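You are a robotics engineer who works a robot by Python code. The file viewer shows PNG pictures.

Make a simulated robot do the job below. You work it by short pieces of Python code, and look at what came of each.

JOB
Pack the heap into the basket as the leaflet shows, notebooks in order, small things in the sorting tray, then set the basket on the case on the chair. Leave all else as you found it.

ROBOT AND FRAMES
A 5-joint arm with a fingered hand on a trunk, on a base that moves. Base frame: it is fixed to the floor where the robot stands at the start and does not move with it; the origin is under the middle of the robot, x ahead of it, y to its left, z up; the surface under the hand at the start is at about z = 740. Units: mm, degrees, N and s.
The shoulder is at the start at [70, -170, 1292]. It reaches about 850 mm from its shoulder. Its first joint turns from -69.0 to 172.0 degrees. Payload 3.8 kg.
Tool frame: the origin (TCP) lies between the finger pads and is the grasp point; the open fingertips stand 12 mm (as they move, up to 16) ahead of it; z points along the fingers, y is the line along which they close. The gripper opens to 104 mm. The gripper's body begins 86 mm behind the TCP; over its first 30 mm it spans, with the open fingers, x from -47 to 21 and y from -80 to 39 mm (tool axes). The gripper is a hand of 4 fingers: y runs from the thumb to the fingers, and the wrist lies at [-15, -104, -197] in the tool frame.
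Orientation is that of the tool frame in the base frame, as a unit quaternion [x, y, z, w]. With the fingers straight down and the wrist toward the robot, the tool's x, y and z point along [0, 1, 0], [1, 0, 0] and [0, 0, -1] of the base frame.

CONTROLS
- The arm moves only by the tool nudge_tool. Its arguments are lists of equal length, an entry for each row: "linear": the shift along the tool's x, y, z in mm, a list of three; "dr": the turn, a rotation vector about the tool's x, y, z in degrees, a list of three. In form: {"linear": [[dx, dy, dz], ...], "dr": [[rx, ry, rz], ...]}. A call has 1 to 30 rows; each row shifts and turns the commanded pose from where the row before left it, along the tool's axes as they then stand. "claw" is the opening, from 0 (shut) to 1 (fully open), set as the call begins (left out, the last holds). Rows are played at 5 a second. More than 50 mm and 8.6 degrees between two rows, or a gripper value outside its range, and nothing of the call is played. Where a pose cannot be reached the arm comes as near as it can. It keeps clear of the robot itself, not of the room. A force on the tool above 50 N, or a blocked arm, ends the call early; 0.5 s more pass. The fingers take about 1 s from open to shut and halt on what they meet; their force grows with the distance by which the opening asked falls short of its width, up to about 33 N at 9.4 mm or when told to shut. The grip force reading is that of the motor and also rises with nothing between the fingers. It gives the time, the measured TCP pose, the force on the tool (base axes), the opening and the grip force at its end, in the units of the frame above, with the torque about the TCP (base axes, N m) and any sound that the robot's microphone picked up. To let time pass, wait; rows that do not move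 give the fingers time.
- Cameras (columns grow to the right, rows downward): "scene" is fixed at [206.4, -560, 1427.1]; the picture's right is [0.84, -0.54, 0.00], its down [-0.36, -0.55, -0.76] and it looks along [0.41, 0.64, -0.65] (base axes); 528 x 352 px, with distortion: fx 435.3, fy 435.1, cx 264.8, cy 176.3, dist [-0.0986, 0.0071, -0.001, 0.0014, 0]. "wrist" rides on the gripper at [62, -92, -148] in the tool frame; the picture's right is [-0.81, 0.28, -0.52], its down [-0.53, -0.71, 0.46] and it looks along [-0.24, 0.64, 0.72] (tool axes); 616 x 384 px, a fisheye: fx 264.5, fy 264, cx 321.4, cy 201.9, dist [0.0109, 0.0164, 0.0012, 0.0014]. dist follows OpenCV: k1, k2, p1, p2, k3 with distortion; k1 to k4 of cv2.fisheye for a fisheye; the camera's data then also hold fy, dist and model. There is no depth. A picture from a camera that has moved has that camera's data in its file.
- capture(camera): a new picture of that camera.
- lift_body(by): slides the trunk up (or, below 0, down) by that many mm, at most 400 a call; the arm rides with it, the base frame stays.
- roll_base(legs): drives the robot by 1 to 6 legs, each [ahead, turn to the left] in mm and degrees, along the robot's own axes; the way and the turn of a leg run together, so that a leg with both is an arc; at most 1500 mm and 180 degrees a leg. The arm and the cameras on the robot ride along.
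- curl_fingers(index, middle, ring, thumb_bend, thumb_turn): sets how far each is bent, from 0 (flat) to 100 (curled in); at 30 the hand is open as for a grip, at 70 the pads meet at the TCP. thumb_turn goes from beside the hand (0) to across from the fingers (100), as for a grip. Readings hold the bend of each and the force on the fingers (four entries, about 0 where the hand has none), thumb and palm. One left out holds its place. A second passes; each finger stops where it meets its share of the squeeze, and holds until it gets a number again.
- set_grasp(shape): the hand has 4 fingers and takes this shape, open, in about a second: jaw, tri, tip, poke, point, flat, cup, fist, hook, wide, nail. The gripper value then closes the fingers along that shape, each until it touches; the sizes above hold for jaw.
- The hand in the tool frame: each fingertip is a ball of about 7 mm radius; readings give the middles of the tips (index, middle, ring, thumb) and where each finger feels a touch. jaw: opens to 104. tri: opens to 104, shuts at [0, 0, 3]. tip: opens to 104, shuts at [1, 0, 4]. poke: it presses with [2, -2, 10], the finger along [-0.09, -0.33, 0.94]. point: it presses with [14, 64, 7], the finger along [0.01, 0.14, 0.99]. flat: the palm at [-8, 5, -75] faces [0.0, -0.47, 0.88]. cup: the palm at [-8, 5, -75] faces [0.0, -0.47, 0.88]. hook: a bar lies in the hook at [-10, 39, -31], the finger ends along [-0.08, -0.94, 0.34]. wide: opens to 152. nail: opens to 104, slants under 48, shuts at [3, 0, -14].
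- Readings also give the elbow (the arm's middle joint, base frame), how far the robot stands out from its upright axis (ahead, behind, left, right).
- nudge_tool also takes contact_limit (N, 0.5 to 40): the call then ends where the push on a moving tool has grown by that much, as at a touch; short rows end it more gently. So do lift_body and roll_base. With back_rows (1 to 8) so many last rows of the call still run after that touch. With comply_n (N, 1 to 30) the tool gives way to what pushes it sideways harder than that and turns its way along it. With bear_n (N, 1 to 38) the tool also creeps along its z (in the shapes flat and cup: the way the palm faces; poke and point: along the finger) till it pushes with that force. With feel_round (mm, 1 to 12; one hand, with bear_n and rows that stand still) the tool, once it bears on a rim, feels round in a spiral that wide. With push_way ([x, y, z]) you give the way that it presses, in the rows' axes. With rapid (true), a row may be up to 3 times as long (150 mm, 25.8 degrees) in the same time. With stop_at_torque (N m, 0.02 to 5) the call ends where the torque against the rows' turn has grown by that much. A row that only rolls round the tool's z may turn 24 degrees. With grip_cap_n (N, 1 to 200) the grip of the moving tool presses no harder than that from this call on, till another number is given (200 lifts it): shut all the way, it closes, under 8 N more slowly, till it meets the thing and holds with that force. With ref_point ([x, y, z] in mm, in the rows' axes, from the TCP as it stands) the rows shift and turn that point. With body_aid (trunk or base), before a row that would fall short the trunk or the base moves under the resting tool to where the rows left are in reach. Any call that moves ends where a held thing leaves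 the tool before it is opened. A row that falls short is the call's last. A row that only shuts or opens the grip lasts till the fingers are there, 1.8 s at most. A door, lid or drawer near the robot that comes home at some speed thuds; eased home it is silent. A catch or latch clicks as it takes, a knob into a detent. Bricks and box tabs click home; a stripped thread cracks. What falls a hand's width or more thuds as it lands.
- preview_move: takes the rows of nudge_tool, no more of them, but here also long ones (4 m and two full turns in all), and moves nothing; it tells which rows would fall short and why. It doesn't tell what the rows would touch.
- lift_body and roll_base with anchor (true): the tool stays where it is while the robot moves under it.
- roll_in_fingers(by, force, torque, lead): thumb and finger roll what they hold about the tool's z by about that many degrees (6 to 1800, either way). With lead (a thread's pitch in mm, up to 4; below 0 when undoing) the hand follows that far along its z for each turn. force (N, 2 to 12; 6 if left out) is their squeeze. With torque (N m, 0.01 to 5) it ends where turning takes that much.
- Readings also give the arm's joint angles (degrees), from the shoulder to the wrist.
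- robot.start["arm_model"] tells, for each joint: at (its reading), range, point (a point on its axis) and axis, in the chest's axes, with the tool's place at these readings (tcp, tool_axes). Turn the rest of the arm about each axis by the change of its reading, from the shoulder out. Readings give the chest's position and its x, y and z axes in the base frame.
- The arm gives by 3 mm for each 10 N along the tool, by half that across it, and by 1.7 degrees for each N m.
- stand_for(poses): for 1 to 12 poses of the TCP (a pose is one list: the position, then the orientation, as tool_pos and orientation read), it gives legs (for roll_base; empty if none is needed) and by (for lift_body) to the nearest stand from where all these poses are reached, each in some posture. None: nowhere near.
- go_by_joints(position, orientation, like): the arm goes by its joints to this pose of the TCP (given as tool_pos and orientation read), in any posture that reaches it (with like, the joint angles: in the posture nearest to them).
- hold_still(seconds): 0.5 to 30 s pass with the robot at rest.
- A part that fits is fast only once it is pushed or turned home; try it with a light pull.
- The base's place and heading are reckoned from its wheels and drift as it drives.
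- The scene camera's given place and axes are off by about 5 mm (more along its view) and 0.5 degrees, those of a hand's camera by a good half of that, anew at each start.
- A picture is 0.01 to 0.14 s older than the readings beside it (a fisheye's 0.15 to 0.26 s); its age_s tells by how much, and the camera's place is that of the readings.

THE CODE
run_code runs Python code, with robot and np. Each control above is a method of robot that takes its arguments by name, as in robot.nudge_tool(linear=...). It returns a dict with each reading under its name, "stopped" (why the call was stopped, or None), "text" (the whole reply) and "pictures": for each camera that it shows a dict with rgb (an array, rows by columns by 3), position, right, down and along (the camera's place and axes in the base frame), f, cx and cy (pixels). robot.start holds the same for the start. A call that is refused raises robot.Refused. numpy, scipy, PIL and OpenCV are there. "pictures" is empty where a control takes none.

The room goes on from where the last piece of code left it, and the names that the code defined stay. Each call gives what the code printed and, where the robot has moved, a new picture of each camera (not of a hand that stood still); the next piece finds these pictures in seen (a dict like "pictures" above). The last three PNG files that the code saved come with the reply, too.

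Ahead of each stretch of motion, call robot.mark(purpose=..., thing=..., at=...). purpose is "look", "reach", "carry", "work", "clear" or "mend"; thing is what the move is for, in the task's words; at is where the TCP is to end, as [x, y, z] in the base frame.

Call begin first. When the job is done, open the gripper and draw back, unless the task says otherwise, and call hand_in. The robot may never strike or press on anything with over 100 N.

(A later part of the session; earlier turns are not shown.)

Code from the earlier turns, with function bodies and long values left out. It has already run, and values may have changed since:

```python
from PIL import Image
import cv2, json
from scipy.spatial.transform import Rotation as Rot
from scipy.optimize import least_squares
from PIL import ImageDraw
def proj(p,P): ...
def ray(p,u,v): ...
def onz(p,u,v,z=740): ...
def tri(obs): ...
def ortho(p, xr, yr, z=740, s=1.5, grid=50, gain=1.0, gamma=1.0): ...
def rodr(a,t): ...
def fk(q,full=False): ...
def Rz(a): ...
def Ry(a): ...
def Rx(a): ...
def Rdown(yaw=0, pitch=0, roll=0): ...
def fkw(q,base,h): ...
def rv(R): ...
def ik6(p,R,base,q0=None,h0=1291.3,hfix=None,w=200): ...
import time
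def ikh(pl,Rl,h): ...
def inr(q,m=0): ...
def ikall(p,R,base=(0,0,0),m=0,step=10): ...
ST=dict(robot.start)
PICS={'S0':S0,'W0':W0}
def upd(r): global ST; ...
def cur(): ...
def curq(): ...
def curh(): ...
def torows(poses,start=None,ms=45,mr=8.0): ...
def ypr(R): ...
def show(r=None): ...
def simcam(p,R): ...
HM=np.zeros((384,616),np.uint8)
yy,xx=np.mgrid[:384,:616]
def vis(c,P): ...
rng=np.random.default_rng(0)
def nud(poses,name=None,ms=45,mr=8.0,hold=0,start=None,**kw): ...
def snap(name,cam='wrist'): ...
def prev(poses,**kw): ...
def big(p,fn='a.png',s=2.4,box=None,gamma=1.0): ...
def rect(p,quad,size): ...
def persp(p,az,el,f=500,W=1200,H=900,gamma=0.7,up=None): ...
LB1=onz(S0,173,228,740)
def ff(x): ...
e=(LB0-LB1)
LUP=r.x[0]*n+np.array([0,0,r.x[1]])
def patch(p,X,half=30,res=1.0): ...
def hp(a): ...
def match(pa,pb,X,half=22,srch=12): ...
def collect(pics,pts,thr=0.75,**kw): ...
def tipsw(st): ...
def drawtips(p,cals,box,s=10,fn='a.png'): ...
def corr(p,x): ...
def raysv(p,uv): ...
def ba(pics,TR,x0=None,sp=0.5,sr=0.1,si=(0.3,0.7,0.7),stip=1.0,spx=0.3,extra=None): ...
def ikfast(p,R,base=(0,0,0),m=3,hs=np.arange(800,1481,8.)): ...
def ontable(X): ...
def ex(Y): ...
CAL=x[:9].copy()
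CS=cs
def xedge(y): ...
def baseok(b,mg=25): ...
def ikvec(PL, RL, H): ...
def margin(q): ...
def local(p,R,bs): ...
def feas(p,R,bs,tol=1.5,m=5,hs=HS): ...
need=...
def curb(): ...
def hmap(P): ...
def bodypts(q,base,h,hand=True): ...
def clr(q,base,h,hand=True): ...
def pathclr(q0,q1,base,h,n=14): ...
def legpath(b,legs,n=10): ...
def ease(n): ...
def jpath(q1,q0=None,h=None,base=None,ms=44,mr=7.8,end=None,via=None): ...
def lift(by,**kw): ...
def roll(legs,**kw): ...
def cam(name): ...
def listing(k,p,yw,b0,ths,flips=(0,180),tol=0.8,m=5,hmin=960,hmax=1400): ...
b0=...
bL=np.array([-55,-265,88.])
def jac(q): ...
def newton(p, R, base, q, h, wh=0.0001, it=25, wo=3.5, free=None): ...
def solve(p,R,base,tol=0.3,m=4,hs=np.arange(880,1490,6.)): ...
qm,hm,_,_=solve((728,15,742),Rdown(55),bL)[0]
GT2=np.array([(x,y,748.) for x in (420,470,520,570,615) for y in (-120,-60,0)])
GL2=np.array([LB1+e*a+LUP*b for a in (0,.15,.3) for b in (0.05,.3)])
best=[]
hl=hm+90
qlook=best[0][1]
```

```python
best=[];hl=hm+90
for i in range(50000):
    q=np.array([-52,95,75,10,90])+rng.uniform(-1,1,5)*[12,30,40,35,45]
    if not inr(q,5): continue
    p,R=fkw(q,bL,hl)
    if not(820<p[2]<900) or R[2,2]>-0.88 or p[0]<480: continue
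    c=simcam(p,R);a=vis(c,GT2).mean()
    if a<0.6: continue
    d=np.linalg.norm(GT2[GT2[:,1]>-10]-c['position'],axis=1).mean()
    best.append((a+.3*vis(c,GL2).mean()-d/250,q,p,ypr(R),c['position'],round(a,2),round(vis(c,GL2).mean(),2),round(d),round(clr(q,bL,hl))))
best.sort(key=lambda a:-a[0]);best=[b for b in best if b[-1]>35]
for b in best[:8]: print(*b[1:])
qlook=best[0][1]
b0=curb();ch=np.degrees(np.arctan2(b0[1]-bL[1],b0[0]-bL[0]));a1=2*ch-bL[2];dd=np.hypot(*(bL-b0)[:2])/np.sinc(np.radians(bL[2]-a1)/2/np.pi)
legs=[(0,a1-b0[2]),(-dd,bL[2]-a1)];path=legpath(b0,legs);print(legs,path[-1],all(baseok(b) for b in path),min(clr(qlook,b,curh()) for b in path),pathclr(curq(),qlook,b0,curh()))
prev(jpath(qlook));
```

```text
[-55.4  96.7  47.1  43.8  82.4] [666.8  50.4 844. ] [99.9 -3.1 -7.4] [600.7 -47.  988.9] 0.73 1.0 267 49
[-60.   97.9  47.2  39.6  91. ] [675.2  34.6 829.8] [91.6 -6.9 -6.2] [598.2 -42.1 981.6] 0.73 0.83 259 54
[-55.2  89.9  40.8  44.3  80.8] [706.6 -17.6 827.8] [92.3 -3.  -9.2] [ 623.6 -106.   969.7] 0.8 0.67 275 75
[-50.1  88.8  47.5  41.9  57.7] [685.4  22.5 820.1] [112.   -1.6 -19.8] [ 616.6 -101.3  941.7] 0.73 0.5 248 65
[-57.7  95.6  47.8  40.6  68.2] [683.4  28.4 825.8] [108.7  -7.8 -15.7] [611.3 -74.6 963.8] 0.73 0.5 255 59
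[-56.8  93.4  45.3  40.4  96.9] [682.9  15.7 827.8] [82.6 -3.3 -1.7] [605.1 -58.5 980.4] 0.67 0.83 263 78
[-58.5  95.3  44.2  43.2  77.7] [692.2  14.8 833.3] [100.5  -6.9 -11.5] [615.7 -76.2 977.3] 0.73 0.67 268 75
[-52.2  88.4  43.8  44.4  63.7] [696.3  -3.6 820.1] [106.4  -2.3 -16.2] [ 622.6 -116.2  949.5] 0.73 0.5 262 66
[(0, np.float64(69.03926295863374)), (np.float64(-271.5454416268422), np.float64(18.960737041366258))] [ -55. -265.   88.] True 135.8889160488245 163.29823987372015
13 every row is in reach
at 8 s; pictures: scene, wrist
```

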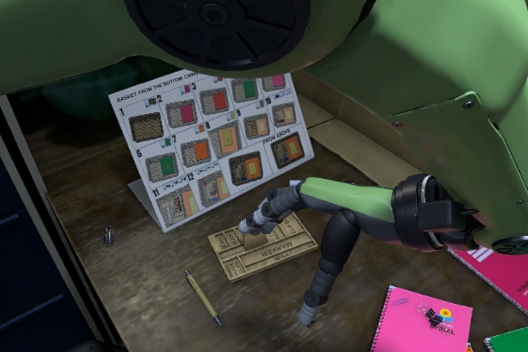

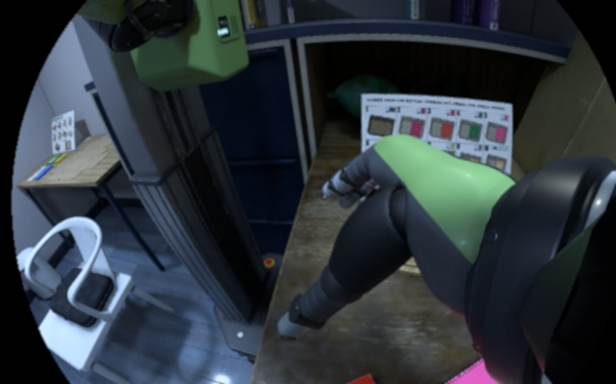

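```python
c1=min(clr(qm,b,curh()) for b in path);c2=pathclr(curq(),qm,b0,curh());print(c1,c2)
P=jpath(qm);r=prev(P)
if c1>60 and c2>60 and 'short' not in r['text']:
    robot.mark(purpose='reach',thing='marker',at=[728,15,742])
    nud(P,claw=0.55)
    r=roll(legs)
    if not r['stopped']:
        lift(hm+100-curh());time.sleep(0.4);snap('W5');big(PICS['W5'],'a.png',gamma=0.8)
```

```text
158.3910453574979 156.39685736509273
19 every row is in reach
t 12.0 p [ 307.  -772.6  933.6] ypr [-32.9  -0.    0.2] q [-58.9  93.8  45.4  25.4 121.5] h 1291.7 base [-1.5 -0.3  0. ] F [-0.3, 0.2, 0.2] M [-0.02, 0.0, -0.01] w 56.5 gf 0.0 ff [0.1, 0.0, 0.1, 0.0, 0.0, 0.0] stop None
    ["joints allow a turn about the tool's z of: [0.0, 0.0]"]
t 17.1 p [733.2  -3.1 934.8] ypr [53.9 -0.   0. ] q [-59.   93.9  45.3  25.6 121.4] h 1293.1 base [ -56.  -265.    86.8] F [0.7, -0.2, -0.2] M [0.02, 0.01, 0.01] w 56.5 gf 0.1 ff [0.1, 0.0, 0.0, 0.0, 0.0, 0.0] stop None
t 18.8 p [732.3  -3.7 840.5] ypr [54.  -0.1  0.2] q [-59.   93.9  45.1  25.8 121.4] h 1198.1 base [ -56.5 -266.3   86.8] F [0.1, -0.1, 1.1] M [-0.01, -0.01, 0.03] w 56.5 gf 0.1 ff [0.0, 0.0, 0.0, 0.1, 0.1, 0.0] stop None
at 19 s; pictures: scene, wrist, a.png
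```

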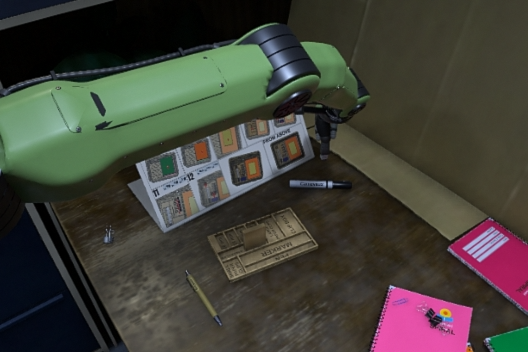

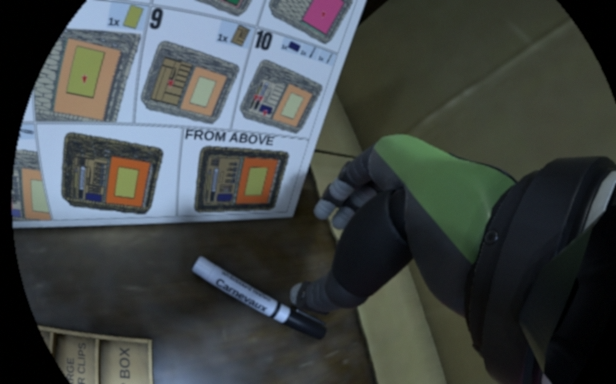

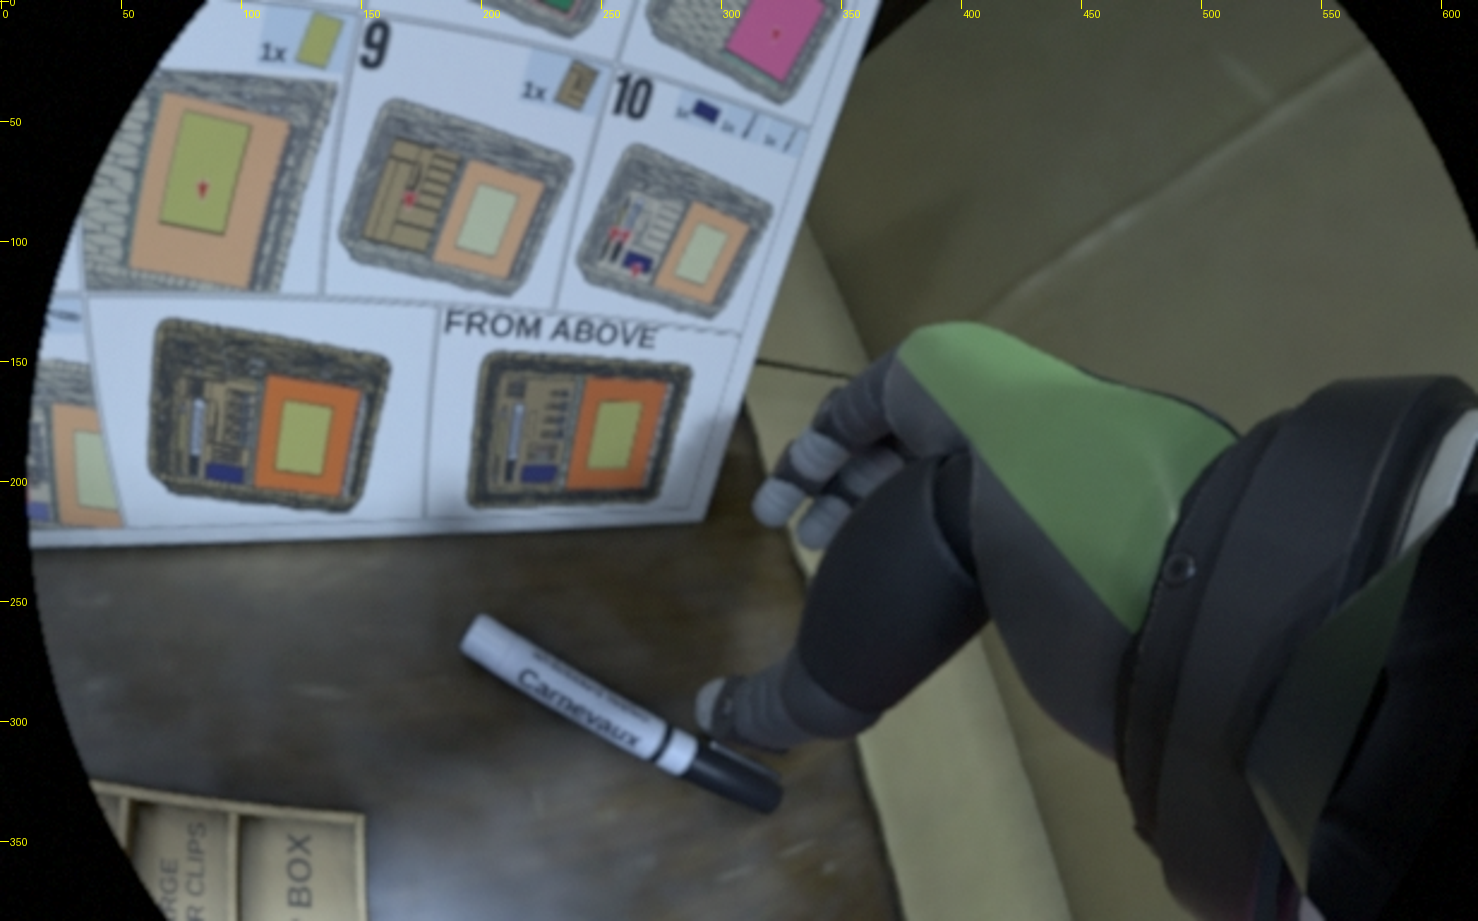

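```python
c5=cam('W5');S5=snap('S5','scene')
Image.fromarray(np.clip(rect(c5,[(38,122),(308,138),(293,215),(52,226)],(1680,620))*1.5,0,255).astype(np.uint8)).save('a.png')
ortho(c5,(540,830),(-130,120),z=749,s=4,gamma=0.7,grid=20).save('b.png')
big(S5,'c.png',s=11,box=(200,195,330,290),gamma=0.8)
print(onz(c5,196,263,749),onz(c5,323,332,749))
```

```text
[659.8  17.2 749. ] [774.4 -70.7 749. ]
at 19 s; pictures: a.png, b.png, c.png
```

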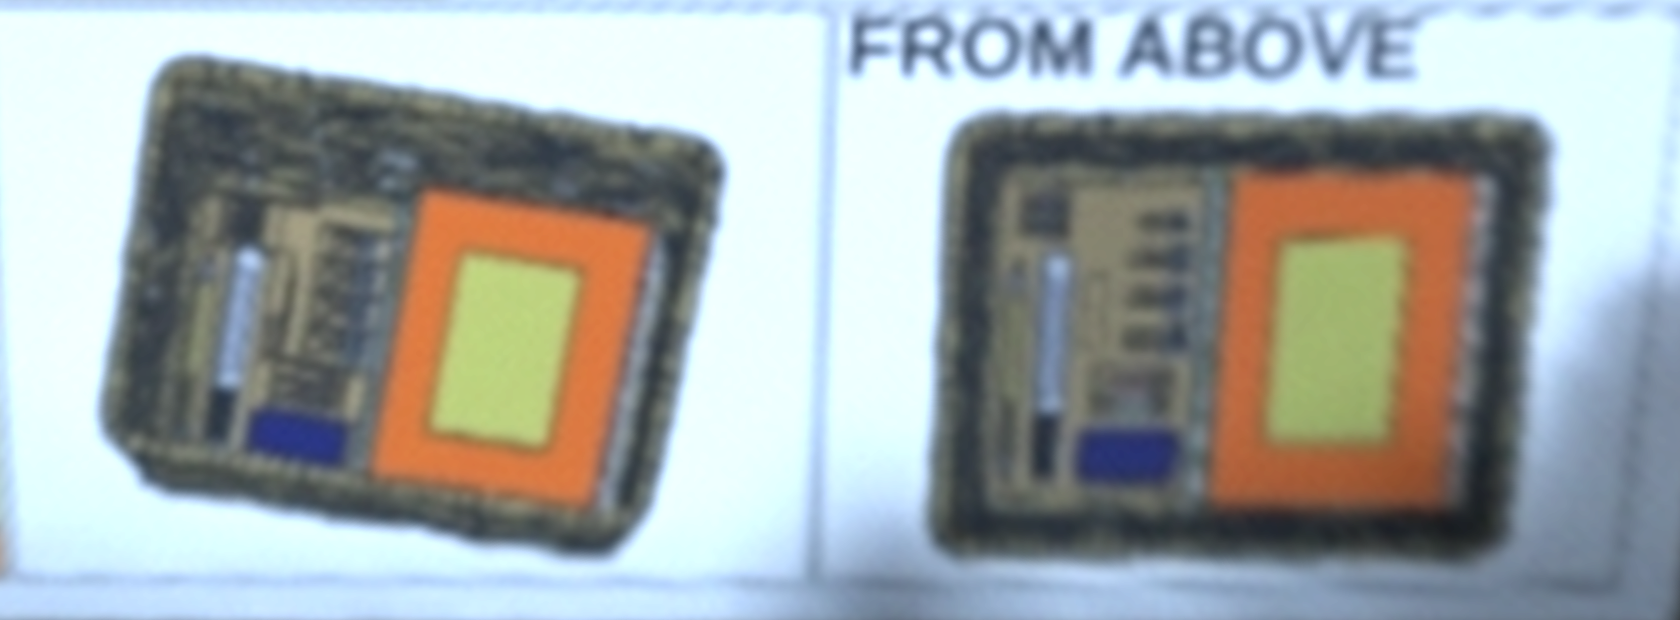

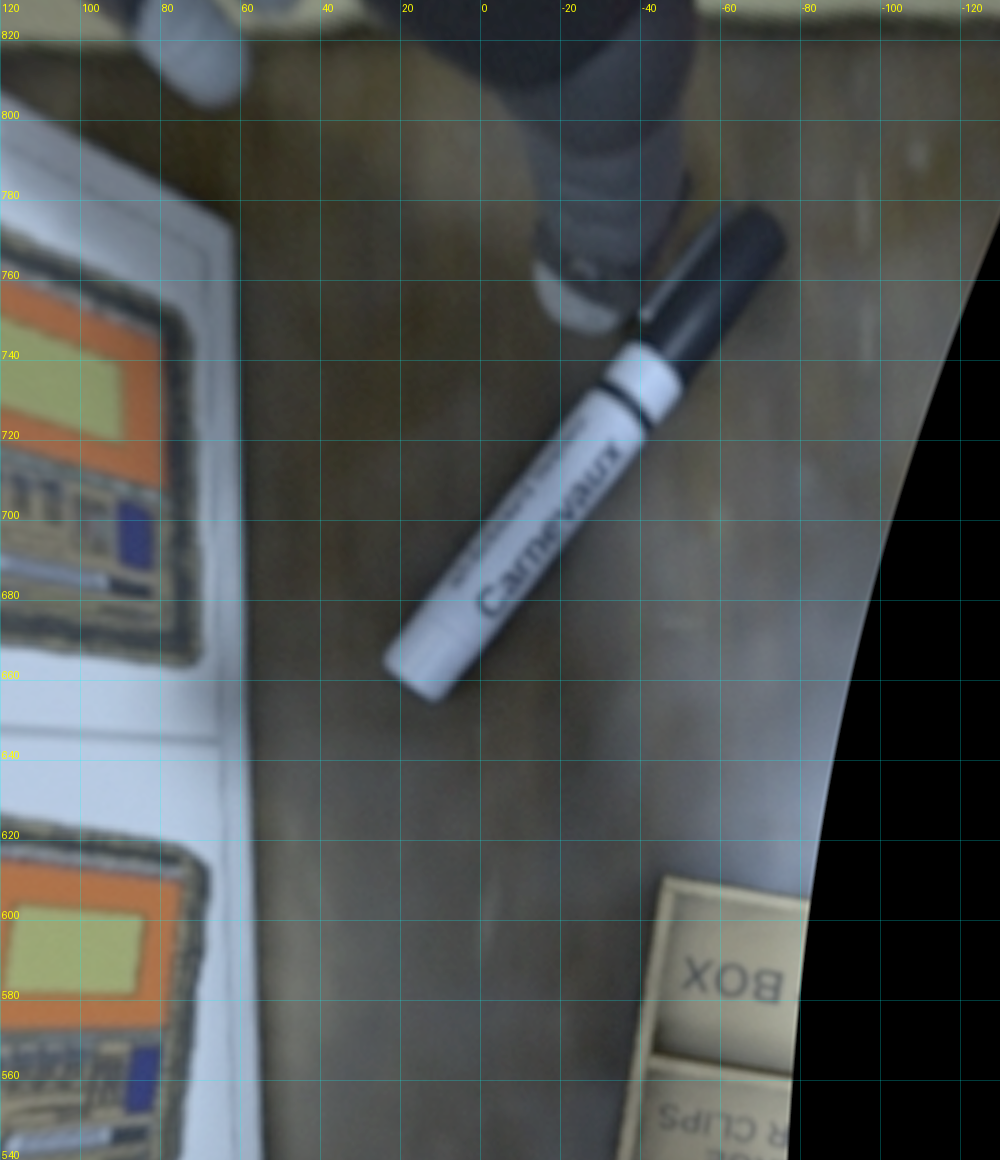

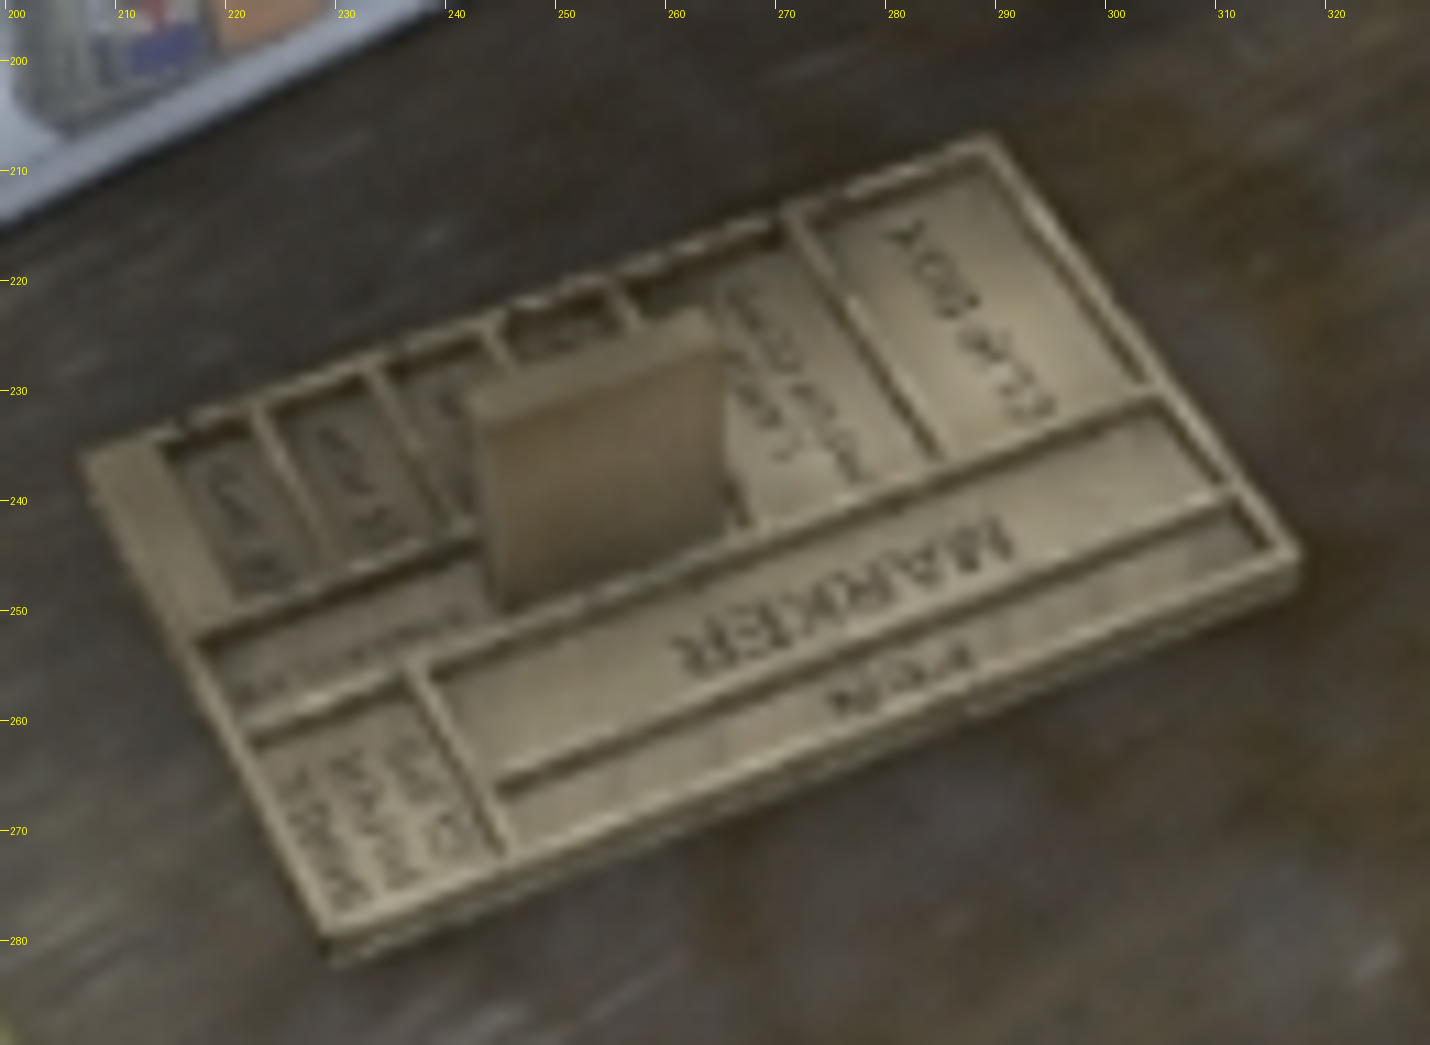

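```python
DR=np.zeros(3)
def d2w(p,D=None):
    D=DR if D is None else D;return Rz(D[2])@np.array(p,float)+[D[0],D[1],0]
def w2d(p): return Rz(-DR[2])@(np.array(p,float)-[DR[0],DR[1],0])
def cur(): return d2w(ST['tool_pos']),Rz(DR[2])@Rot.from_quat(ST['orientation']).as_matrix()
def curb():
    a=ST['chest axes'][0];p=d2w(ST['chest position']);return np.array([p[0],p[1],np.degrees(np.arctan2(a[1],a[0]))+DR[2]])
def movecam(c,D):
    c=dict(c);B=Rz(D[2]);c.update(position=d2w(c['position'],D),right=B@c['right'],down=B@c['down'],along=B@c['along']);return c
def compose(E,D): p=d2w([D[0],D[1],0],E);return np.array([p[0],p[1],E[2]+D[2]])
def handmask(st):
    # hand's outline from the fingertips and the fixed body
    m=np.zeros((384,616),np.uint8);c=corr(simcam(np.zeros(3),np.eye(3)),CAL);T=[proj(c,t) for t in st['fingertips']]
    cv2.fillPoly(m,[np.array([(345,208),(372,143),(410,130),(510,175),(550,155),(616,158),(616,384),(490,384),(465,315),(430,295),(410,258),(390,282),(345,310),(325,290),(328,258)])],1)
    for t,a,w in zip(T,[(365,165),(385,185),(400,200),(350,285)],(40,36,36,48)): cv2.line(m,tuple(int(v) for v in t),a,1,w)
    m[np.hypot(xx-321,yy-202)>298]=1;return m
def snap(name,cam='wrist'):
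    r=robot.capture(camera=cam);p=r['pictures'][cam];p['st']={k:v for k,v in ST.items() if k!='pictures'};p['DR']=DR.copy()
    if cam=='wrist': p['mask']=handmask(ST)
    PICS[name]=p;return p
def cam(name):
    p=PICS[name];return movecam(corr(p,CAL),p.get('DR',np.zeros(3)))
def mark(purpose,thing,at): robot.mark(purpose=purpose,thing=thing,at=[float(round(v)) for v in w2d(at)])
PICS['W5']['DR']=np.zeros(3);PICS['W5']['mask']=handmask(ST)
def orth(p,xr,yr,z,res):
    xs=np.arange(xr[0],xr[1],res);ys=np.arange(yr[0],yr[1],res)
    P=np.stack(np.broadcast_arrays(xs[:,None],ys[None,:],np.full((1,1),float(z))),-1);uv=proj(p,P).astype(np.float32)
    h,w=p['rgb'].shape[:2];ok=(uv[...,0]>1)&(uv[...,0]<w-2)&(uv[...,1]>1)&(uv[...,1]<h-2)
    if p['model']=='fisheye': ok&=cv2.remap(p.get('mask',HM),uv[...,0],uv[...,1],cv2.INTER_NEAREST)==0
    return cv2.remap(p['rgb'],uv[...,0],uv[...,1],cv2.INTER_LINEAR).astype(np.float32),ok
def fit2d(A,B,w=None,about=None,prior=None):
    # B ~ Rz A + t
    A=np.array(A)[:,:2];B=np.array(B)[:,:2];c=A.mean(0)
    def f(x):
        r=((A-c)@Rz(x[2])[:2,:2].T+c+x[:2]-B).ravel()
        return r if prior is None else np.r_[r,(x[2]-prior[0])/prior[1]]
    r=least_squares(f,np.r_[np.median(B-A,0),0],loss='cauchy',f_scale=1.0);x=r.x;t=c+x[:2]-Rz(x[2])[:2,:2]@c
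    return np.r_[t,x[2]],np.linalg.norm(f(x)[:2*len(A)].reshape(-1,2),axis=1)
def setdr(E,name=None):
    global DR
    DR=compose(E,DR)
    if name: PICS[name]['DR']=DR.copy()
def locate(name,refs,pts,srch=14,half=20,thr=0.6,apply=True):
    A=[];B=[];c=cam(name)
    for X in pts:
        X=np.array(X,float)
        for r in refs:
            m=match(r,c,X,half=half,srch=srch)
            if m and m[0]>thr: A.append(m[1]);B.append(X)
    if len(A)<3: print('too few',len(A));return None
    E,e=fit2d(A,B);c0=np.mean(A,0);print('n',len(A),'inl',(e<2).sum(),'med',round(np.median(e),2),'shift',(d2w(c0,E)-c0)[:2],'rot',round(E[2],2))
    if apply: setdr(E,name)
    return E
E,e=fit2d([(659.8,17.2),(774.4,-70.7),(610,-46),(772,60),(-56.5,-266.3)],[(664,57),(783,-24),(619,-5),(776,102),(-56,-266)]);print(E,e)
setdr(E,'W5');print(curb())
pts=[(x,y,741) for x in range(560,860,15) for y in range(-140,70,15)]
locate('W5',[CS['W0'],CS['W3']],pts,srch=8,half=16,apply=False)
locate('W5',[CS['W0']],pts,srch=8,half=16,apply=False)
c5=cam('W5');print(onz(c5,196,263,749),onz(c5,323,332,749),cur()[0],ST['fingertips'])
```

```text
[6.6 3.1 3.2] [ 0.5  0.8  3.8  4.6 21.1]
[ -34.9 -265.9   90. ]
n 46 inl 16 med 2.27 shift [-5.2 -3.2] rot -0.3
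n 25 inl 11 med 2.42 shift [-5.  -3.6] rot 0.97
[664.4  57.2 749. ] [783.8 -24.2 749. ] [738.   40.3 840.5] [[5.3, 34.5, 3.7], [-11.0, 36.0, 4.5], [-27.5, 36.8, -0.1], [-0.9, -35.7, 2.6]]
at 19 s; pictures: none, as the robot has not moved
```

```python
ZT=751
cN=onz(S5,229.3,278.8,ZT);cF=onz(S5,317.3,244.5,ZT);cL=onz(S5,289.3,207,ZT);cK=onz(S5,206.8,236,ZT)
eu=(cF-cN+cL-cK);eu/=np.linalg.norm(eu);ev=np.array([-eu[1],eu[0],0]);print(cN,cF,cL,cK,np.degrees(np.arctan2(eu[1],eu[0])))
def tl(u,v,z=ZT): d=onz(S5,u,v,z)-cN;return np.array([d@eu,d@ev]).round(1)
for n,uv in dict(F=(317.3,244.5),L=(289.3,207),K=(206.8,236),sm1=(236.6,254.6),sm2=(245.5,272.8),pm1=(243,264.3),pm2=(311,238),mk2=(304.5,229.3),bx1=(271,213.3),bx2=(285.5,237),lg1=(255,219.5),s4=(244,223),s3=(233.5,227),s2=(223,231),s1=(213.5,234.5),s1b=(220.5,250),mk1=(220,261),bc=(216,251.7)).items(): print(n,tl(*uv))
print('tab foot',tl(244,250,743),tl(265.5,242,743))
for z in (780,785,790,795): print('tab top',z,tl(242.7,233,z),tl(265,225,z),tl(241,229.7,z),tl(263,222.3,z))
```

```text
[ 416.8 -113.6  751. ] [ 607.4 -137.3  751. ] [622.3 -18.8 751. ] [430.6   4.5 751. ] -6.990006508608687
F [192.   -0.3]
L [192.4 119.2]
K [ -0.7 118.9]
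sm1 [35.4 47.4]
sm2 [33.1 -0.6]
pm1 [37. 20.]
pm2 [189.4  20.4]
mk2 [189.4  47.1]
bx1 [147.5 119.6]
bx2 [143.8  45.8]
lg1 [108.5 118. ]
s4 [ 83.3 118.9]
s3 [ 58.7 118.1]
s2 [ 34.6 117.2]
s1 [ 13.3 116.8]
s1b [11.1 72.1]
mk1 [-0.1 46.8]
bc [ 1.4 71.9]
tab foot [55.8 57.9] [104.1  57.9]
tab top 780 [59.7 70.1] [108.9  70.2] [60.2 79.6] [108.5  78.6]
tab top 785 [58.1 66. ] [106.9  66. ] [58.6 75.4] [106.5  74.4]
tab top 790 [56.4 61.8] [104.9  61.8] [56.9 71.2] [104.5  70.2]
tab top 795 [54.8 57.6] [102.8  57.7] [55.3 66.9] [102.5  65.9]
at 19 s; pictures: none, as the robot has not moved
```

```python
def aim(p,R,q=None,h=None,base=None,free=None,wh=1e-4):
    q=curq() if q is None else q;h=curh() if h is None else h;base=curb() if base is None else base
    qq,hh,ep,er=newton(p,R,base,q,h,free=free,wh=wh);pp,RR=fkw(qq,base,hh)
    print('aim q',qq,'h',round(hh,1),'err',round(ep,2),round(er,2),'margin',round(margin(qq),1));return qq,hh,RR
def offs():
    # measured pose minus model pose
    a=fkw(curq(),curb(),curh());s=cur();return s[0]-a[0]
def goq(q,name=None,end=None,via=None,check=True,**kw):
    P=jpath(q,end=end,via=via)
    if check:
        L,D=torows(P)
        if len(L)<=30:
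            r=robot.preview_move(linear=L,dr=D)
            if 'short' in r['text']: print('PREVIEW',r['text']);raise RuntimeError('not in reach')
    r=nud(P,**kw)
    if name: time.sleep(0.4);snap(name)
    return r
def grip(claw,n=1,**kw):
    r=upd(robot.nudge_tool(linear=[[0,0,0]]*n,dr=[[0,0,0]]*n,claw=claw,**kw));show(r);return r
pm=np.array([742,4.1,753.]);Rm=Rdown(55.7)
q,h,_=aim(pm-offs(),Rm,h=hm);print(pm[2]+curh()-h)
mark('reach','marker',pm)
goq(q,end=(pm+[0,0,curh()-h],Rm),claw=0.42)
lift(766-cur()[0][2])
r=lift(753-cur()[0][2],contact_limit=4)
snap('W6');big(PICS['W6'],'a.png',gamma=0.7)
```

```text
aim q [-57.9  89.3  45.   25.2 117.9] h 1131.3 err 0.0 0.0 margin 8.1
819.7919425336747
t 19.5 p [739.4   4.6 817.2] ypr [55.8 -0.   0. ] q [-57.7  89.2  45.7  24.4 117.5] h 1198.0 base [ -33.3 -266.6   90. ] F [-0.3, 0.8, -0.4] M [-0.01, 0.0, 0.02] w 42.5 gf 0.0 ff [0.0, 0.0, 0.1, 0.0, 0.0, 0.0] stop None
    ["joints allow a turn about the tool's z of: [0.0, 0.0]"]
t 20.7 p [741.2   5.5 767.8] ypr [55.9 -0.1 -0.1] q [-57.8  89.3  45.5  24.7 117.6] h 1146.9 base [ -34.6 -265.8   90. ] F [0.3, 1.2, -0.4] M [0.01, 0.02, -0.01] w 42.9 gf 0.2 ff [0.1, 0.0, 0.0, 0.1, 0.0, 0.1] stop None
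t 22.1 p [740.3   5.6 752.4] ypr [55.9 -0.1 -0.1] q [-57.9  89.3  45.3  24.9 117.7] h 1130.3 base [ -34.8 -265.1   90. ] F [-0.5, 0.0, 0.1] M [-0.02, -0.01, 0.01] w 42.7 gf 0.1 ff [0.1, 0.0, 0.0, 0.0, 0.0, 0.1] stop None
at 22 s; pictures: scene, wrist, a.png
```

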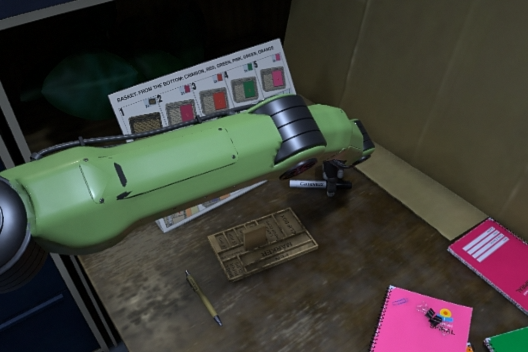

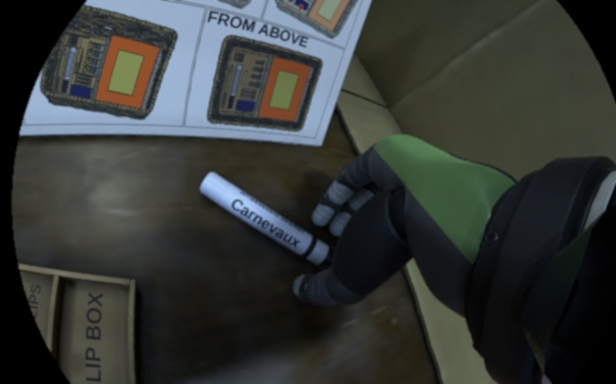

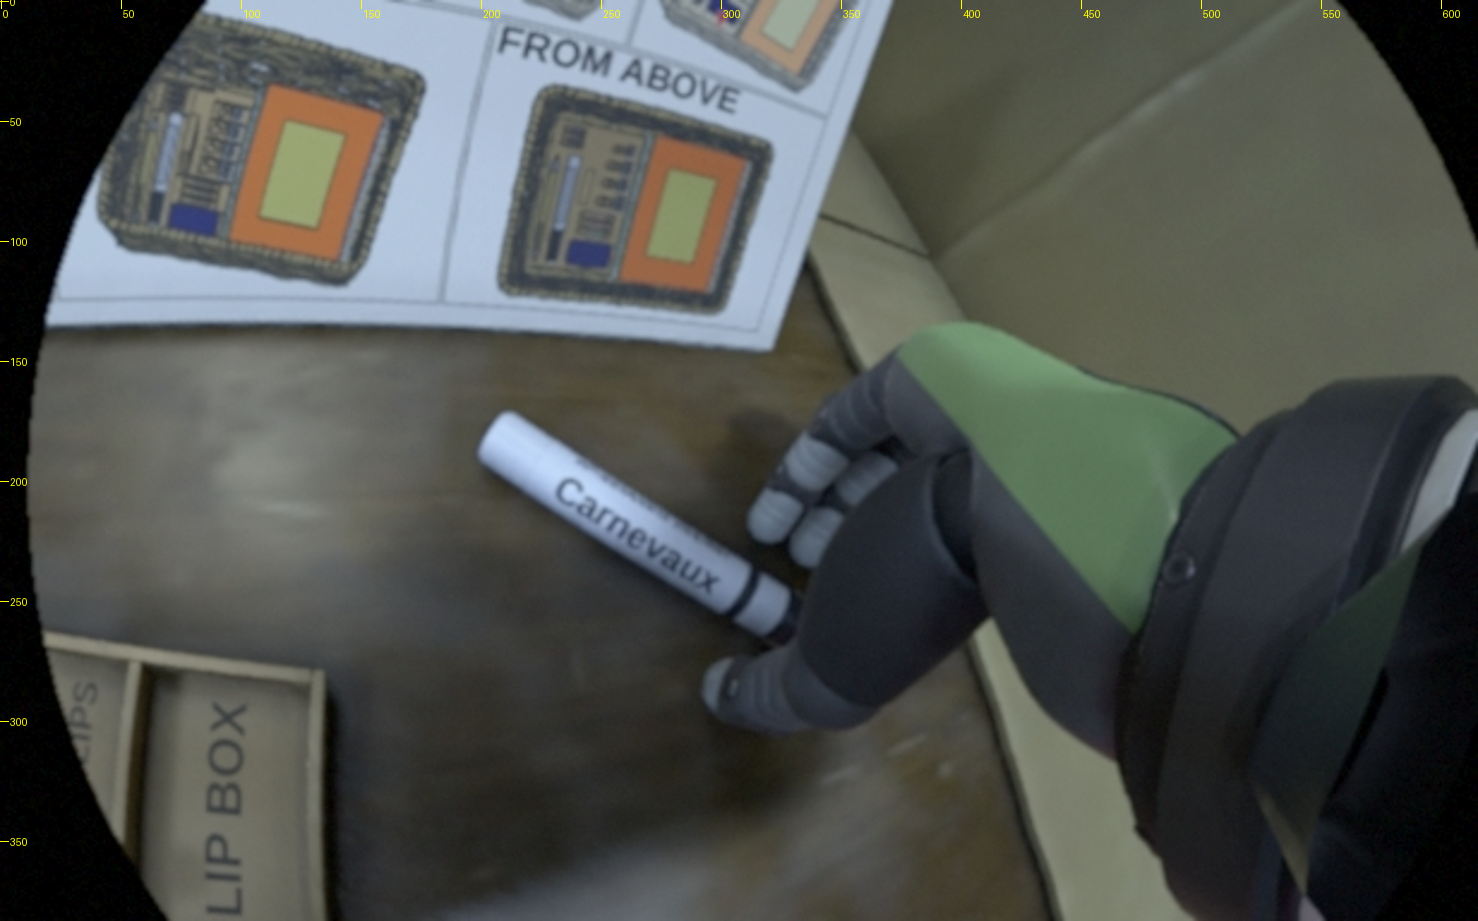

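```python
c6=cam('W6')
print(tri([(c5,196.5,262.5),(c6,204.5,179.5)]),tri([(c5,151,339),(c6,134.5,279)]),tri([(c5,293,216),(c6,322,145)]))
pp={'W5':c5,'W6':c6}
T2=collect(pp,[(x,y,740) for x in range(630,800,14) for y in range(-90,90,14)],thr=0.7,half=12,srch=6)
X2=np.array([tri([(pp[k],u,v) for k,u,v in o])[0] for X,o in T2]);print(len(X2),np.percentile(X2[:,2],[10,30,50,70,90]))
r=grip(0,n=2,grip_cap_n=10);print(ST['fingertips'])
```

```text
(array([664.4,  56.5, 753.4]), [array([0., 0.]), array([-0., -0.])]) (array([620.1,  -8.4, 754.8]), [array([ 1. , -0.2]), array([-1.6,  0.3])]) (array([776.5, 109.3, 748.5]), [array([0.1, 0.1]), array([-0.1, -0.1])])
27 [743.  748.9 750.9 751.8 753.3]
t 23.0 p [740.1   5.4 752.7] ypr [55.9 -0.2 -0.2] q [-57.9  89.4  45.3  24.9 117.8] h 1130.5 base [ -34.9 -265.2   90. ] F [-0.7, -0.8, 1.8] M [-0.04, 0.03, 0.03] w 25.0 gf 0.1 ff [0.0, 0.0, 0.1, 0.1, 1.9, 0.1] stop None
    ['mean force: [-0.01, -0.55, 1.08]', 'touch: [-, -, -, [3.7, -23.8, 12.1]]', "joints allow a turn about the tool's z of: [0.0, 0.0]"]
[[5.5, 18.8, 4.3], [-11.1, 20.8, 4.3], [-26.8, 18.6, -0.3], [-0.4, -21.0, 3.1]]
at 23 s; pictures: scene, wrist
```

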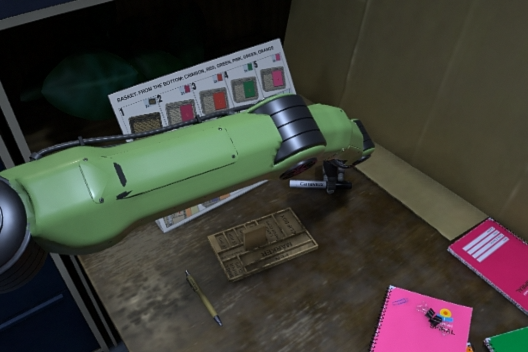

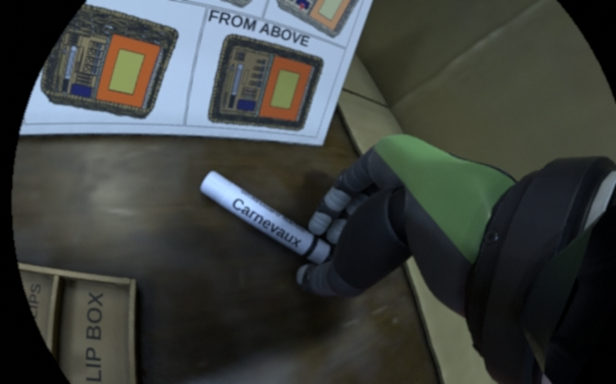

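```python
lift(2)
r=grip(0,n=3,grip_cap_n=10);print(ST['fingertips'])
```

```text
t 24.2 p [741.    4.1 753.8] ypr [55.9 -0.1 -0.1] q [-57.8  89.2  45.3  24.9 117.5] h 1134.4 base [ -35.5 -266.7   90. ] F [0.3, 0.1, 0.1] M [-0.02, 0.03, -0.02] w 11.9 gf 9.9 ff [1.2, 1.1, 0.0, 0.0, 2.1, 0.0] stop None
    ['touch: [[7.1, 7.2, 4.5], [-10.3, 4.5, 3.7], -, [-0.8, -12.0, 2.8]]']
t 24.9 p [740.5   6.5 753.4] ypr [55.8 -0.1 -0.1] q [-57.8  89.3  45.5  24.7 117.6] h 1134.2 base [ -35.4 -266.5   90. ] F [0.0, -0.6, -0.1] M [0.02, 0.04, 0.01] w 12.4 gf 9.7 ff [5.6, 3.7, 0.9, 0.1, 9.5, 0.0] stop None
    ['mean force: [-0.19, -0.13, 0.13]', 'touch: [[5.7, 8.0, 4.6], [-13.4, 6.1, 1.9], [-26.8, 5.5, 1.1], [-1.2, -10.1, 1.8]]', "joints allow a turn about the tool's z of: [0.0, 0.0]"]
[[5.9, 11.6, 4.6], [-10.5, 10.1, 4.3], [-27.7, 10.1, 0.3], [0.0, -15.3, 3.2]]
at 25 s; pictures: scene, wrist
```

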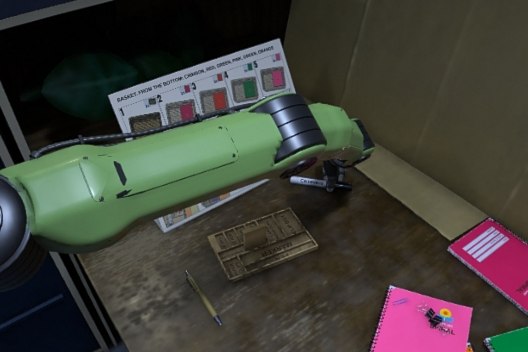

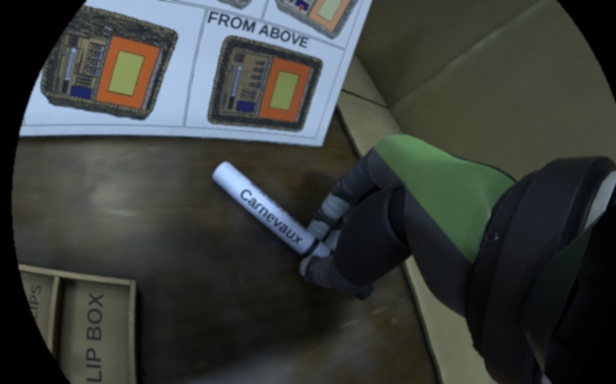

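```python
snap('W7');c7=cam('W7');p_,R_=cur()
big(PICS['W7'],'b.png',s=6,box=(190,140,400,320),gamma=0.7)
e1=R_.T@(onz(c7,221,168.5,749)-p_);e2=R_.T@(onz(c7,315,250,749)-p_);print(e1,e2)
dm=(e1-e2);dm/=np.linalg.norm(dm);ang=np.degrees(np.arctan2(dm[1],dm[0]));MC=e1-dm*69;print(ang,MC)
TRAY=np.array([415.5,-103.,-7.0])
def tw(u,v,z=ZT,T=None):
    T=TRAY if T is None else T;return Rz(T[2])@np.array([u,v,z],float)+[T[0],T[1],0]
# tool yaw so that the marker lies along the slot (tool angle counts clockwise from above)
def place_pose(center_t,ang_t,target,axis_w):
    R=Rdown(axis_w-90+ang_t);return np.array(target)-R@center_t,R
pP,RP=place_pose(MC,ang,tw(112.5,33.5,756),TRAY[2]+180);print(pP,ypr(RP),RP@dm)
sol=solve(pP,RP,curb());print(sol)
```

```text
[86.2 17.2  4.2] [-2.9  0.7  4.4]
10.48808503226615 [18.4  4.6  4.3]
[549.9 -87.  760.3] [93.5 -0.   0. ] [-1.   0.1  0. ]
[(array([-54. ,  66. ,  66.7,  25.6,  63.2]), np.float64(1297.1255921607608), np.float64(9.515694285496967e-09), None)]
at 25 s; pictures: b.png
```

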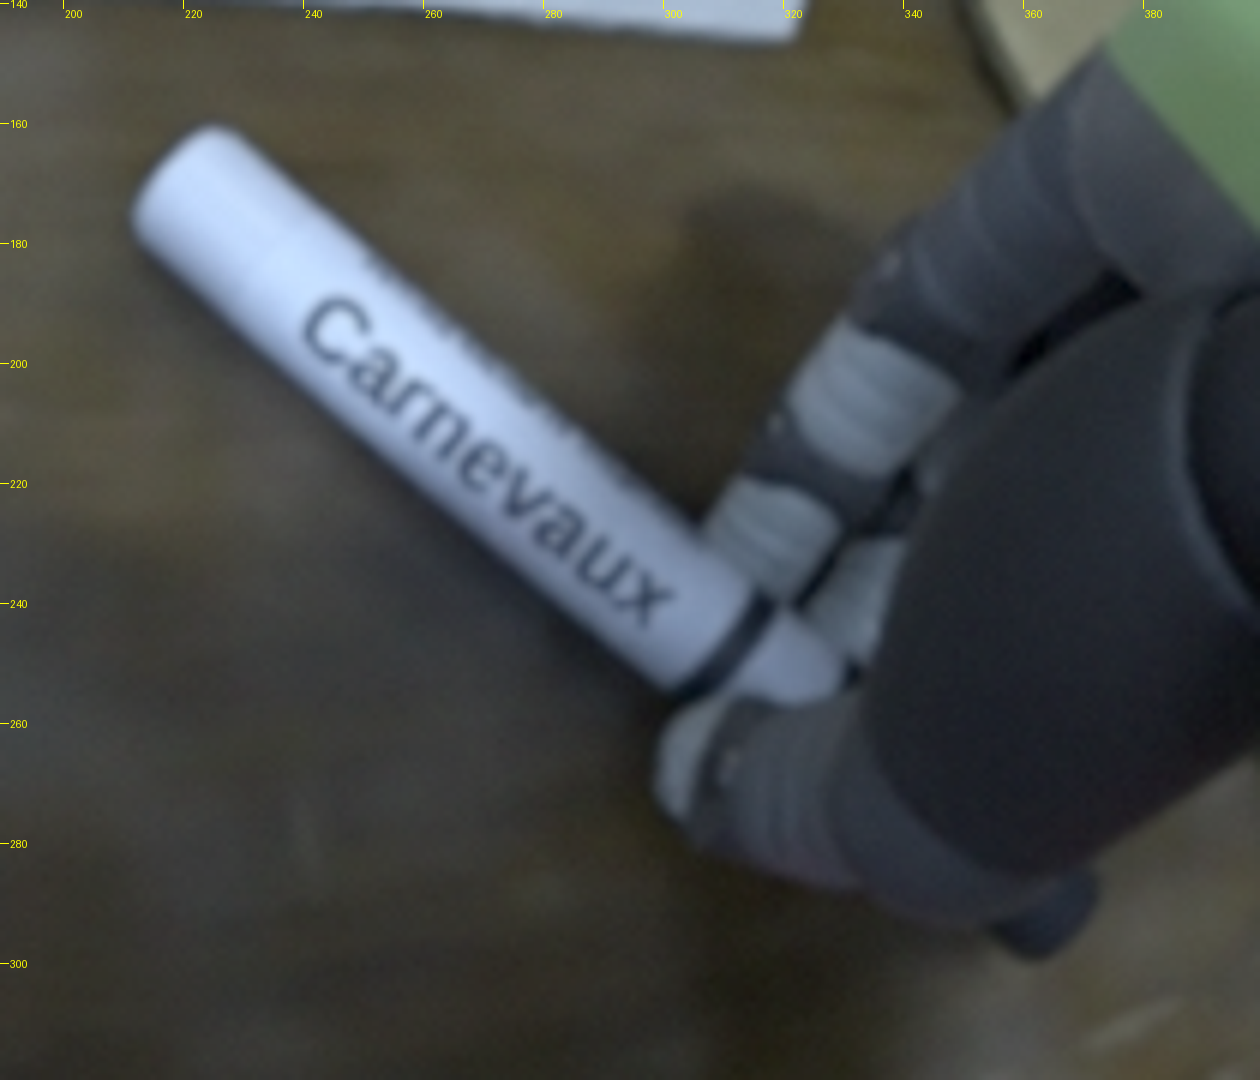

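```python
q,h,_,_=sol[0]
mark('carry','marker',pP)
lift(h+55-curh())
print(pathclr(curq(),q,curb(),curh()))
goq(q,'W8',hold=1)
SEG=[((0,0),(192,0)),((0,119),(192,119)),((192,0),(192,119)),((0,0),(0,119)),((0,47),(192,47)),((34.5,0),(34.5,47)),((34.5,20),(192,20)),((146,47),(146,119)),((108,72),(108,119)),((0,72),(108,72)),((83.5,72),(83.5,119)),((59,72),(59,119)),((34.5,72),(34.5,119))]
def trayview(c,T=None,s=6,z=None,fn='a.png',lines=True,pad=20,gamma=0.75,marks=[]):
    T=TRAY if T is None else T;z=ZT if z is None else z
    u=np.arange(-pad,192+pad,1/s);v=np.arange(119+pad,-pad,-1/s)
    P=np.stack(np.broadcast_arrays(u[None,:],v[:,None],np.full((1,1),float(z))),-1)@Rz(T[2]).T+[T[0],T[1],0]
    uv=proj(c,P).astype(np.float32);o=cv2.remap(c['rgb'],uv[...,0],uv[...,1],cv2.INTER_CUBIC);im=Image.fromarray((255*(o/255.)**gamma).astype(np.uint8));d=ImageDraw.Draw(im,'RGBA')
    f=lambda a:((a[0]+pad)*s,(119+pad-a[1])*s)
    if lines:
        for a,b in SEG: d.line([f(a),f(b)],fill=(255,0,0,150))
    for a in range(0,200,20): d.text(f((a,-8)),str(a),fill='yellow')
    for a in range(0,121,20): d.text(f((-16,a)),str(a),fill='yellow')
    for m in marks: x,y=f(m);d.ellipse([x-4,y-4,x+4,y+4],outline='cyan')
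    im.save(fn)
trayview(cam('W8'))
```

```text
t 28.0 p [742.1   5.3 969.7] ypr [56.   0.  -0.1] q [-57.8  89.3  45.5  24.7 117.7] h 1351.7 base [ -34.3 -265.2   90. ] F [0.3, -0.1, -1.0] M [0.0, -0.01, 0.02] w 11.7 gf 9.6 ff [6.2, 3.7, 0.8, 0.0, 9.7, 0.1] stop None
    ['touch: [[6.5, 7.3, 4.6], [-13.2, 6.0, 2.5], [-26.1, 4.9, 0.6], [-1.2, -9.9, 1.4]]']
53.92198682917467
t 30.1 p [550.2 -83.3 815.5] ypr [93.3 -0.1  0. ] q [-54.   66.2  67.2  25.   63.7] h 1351.4 base [ -35.5 -265.8   90. ] F [0.7, 0.3, 1.1] M [0.0, -0.01, 0.01] w 12.2 gf 9.8 ff [6.3, 3.3, 0.3, 0.0, 9.3, 0.1] stop None
    ['touch: [[5.9, 7.1, 3.7], [-11.4, 5.7, 1.6], -, [-0.7, -12.3, 2.3]]', "joints allow a turn about the tool's z of: [0.0, 0.0]"]
at 30 s; pictures: scene, wrist, a.png
```

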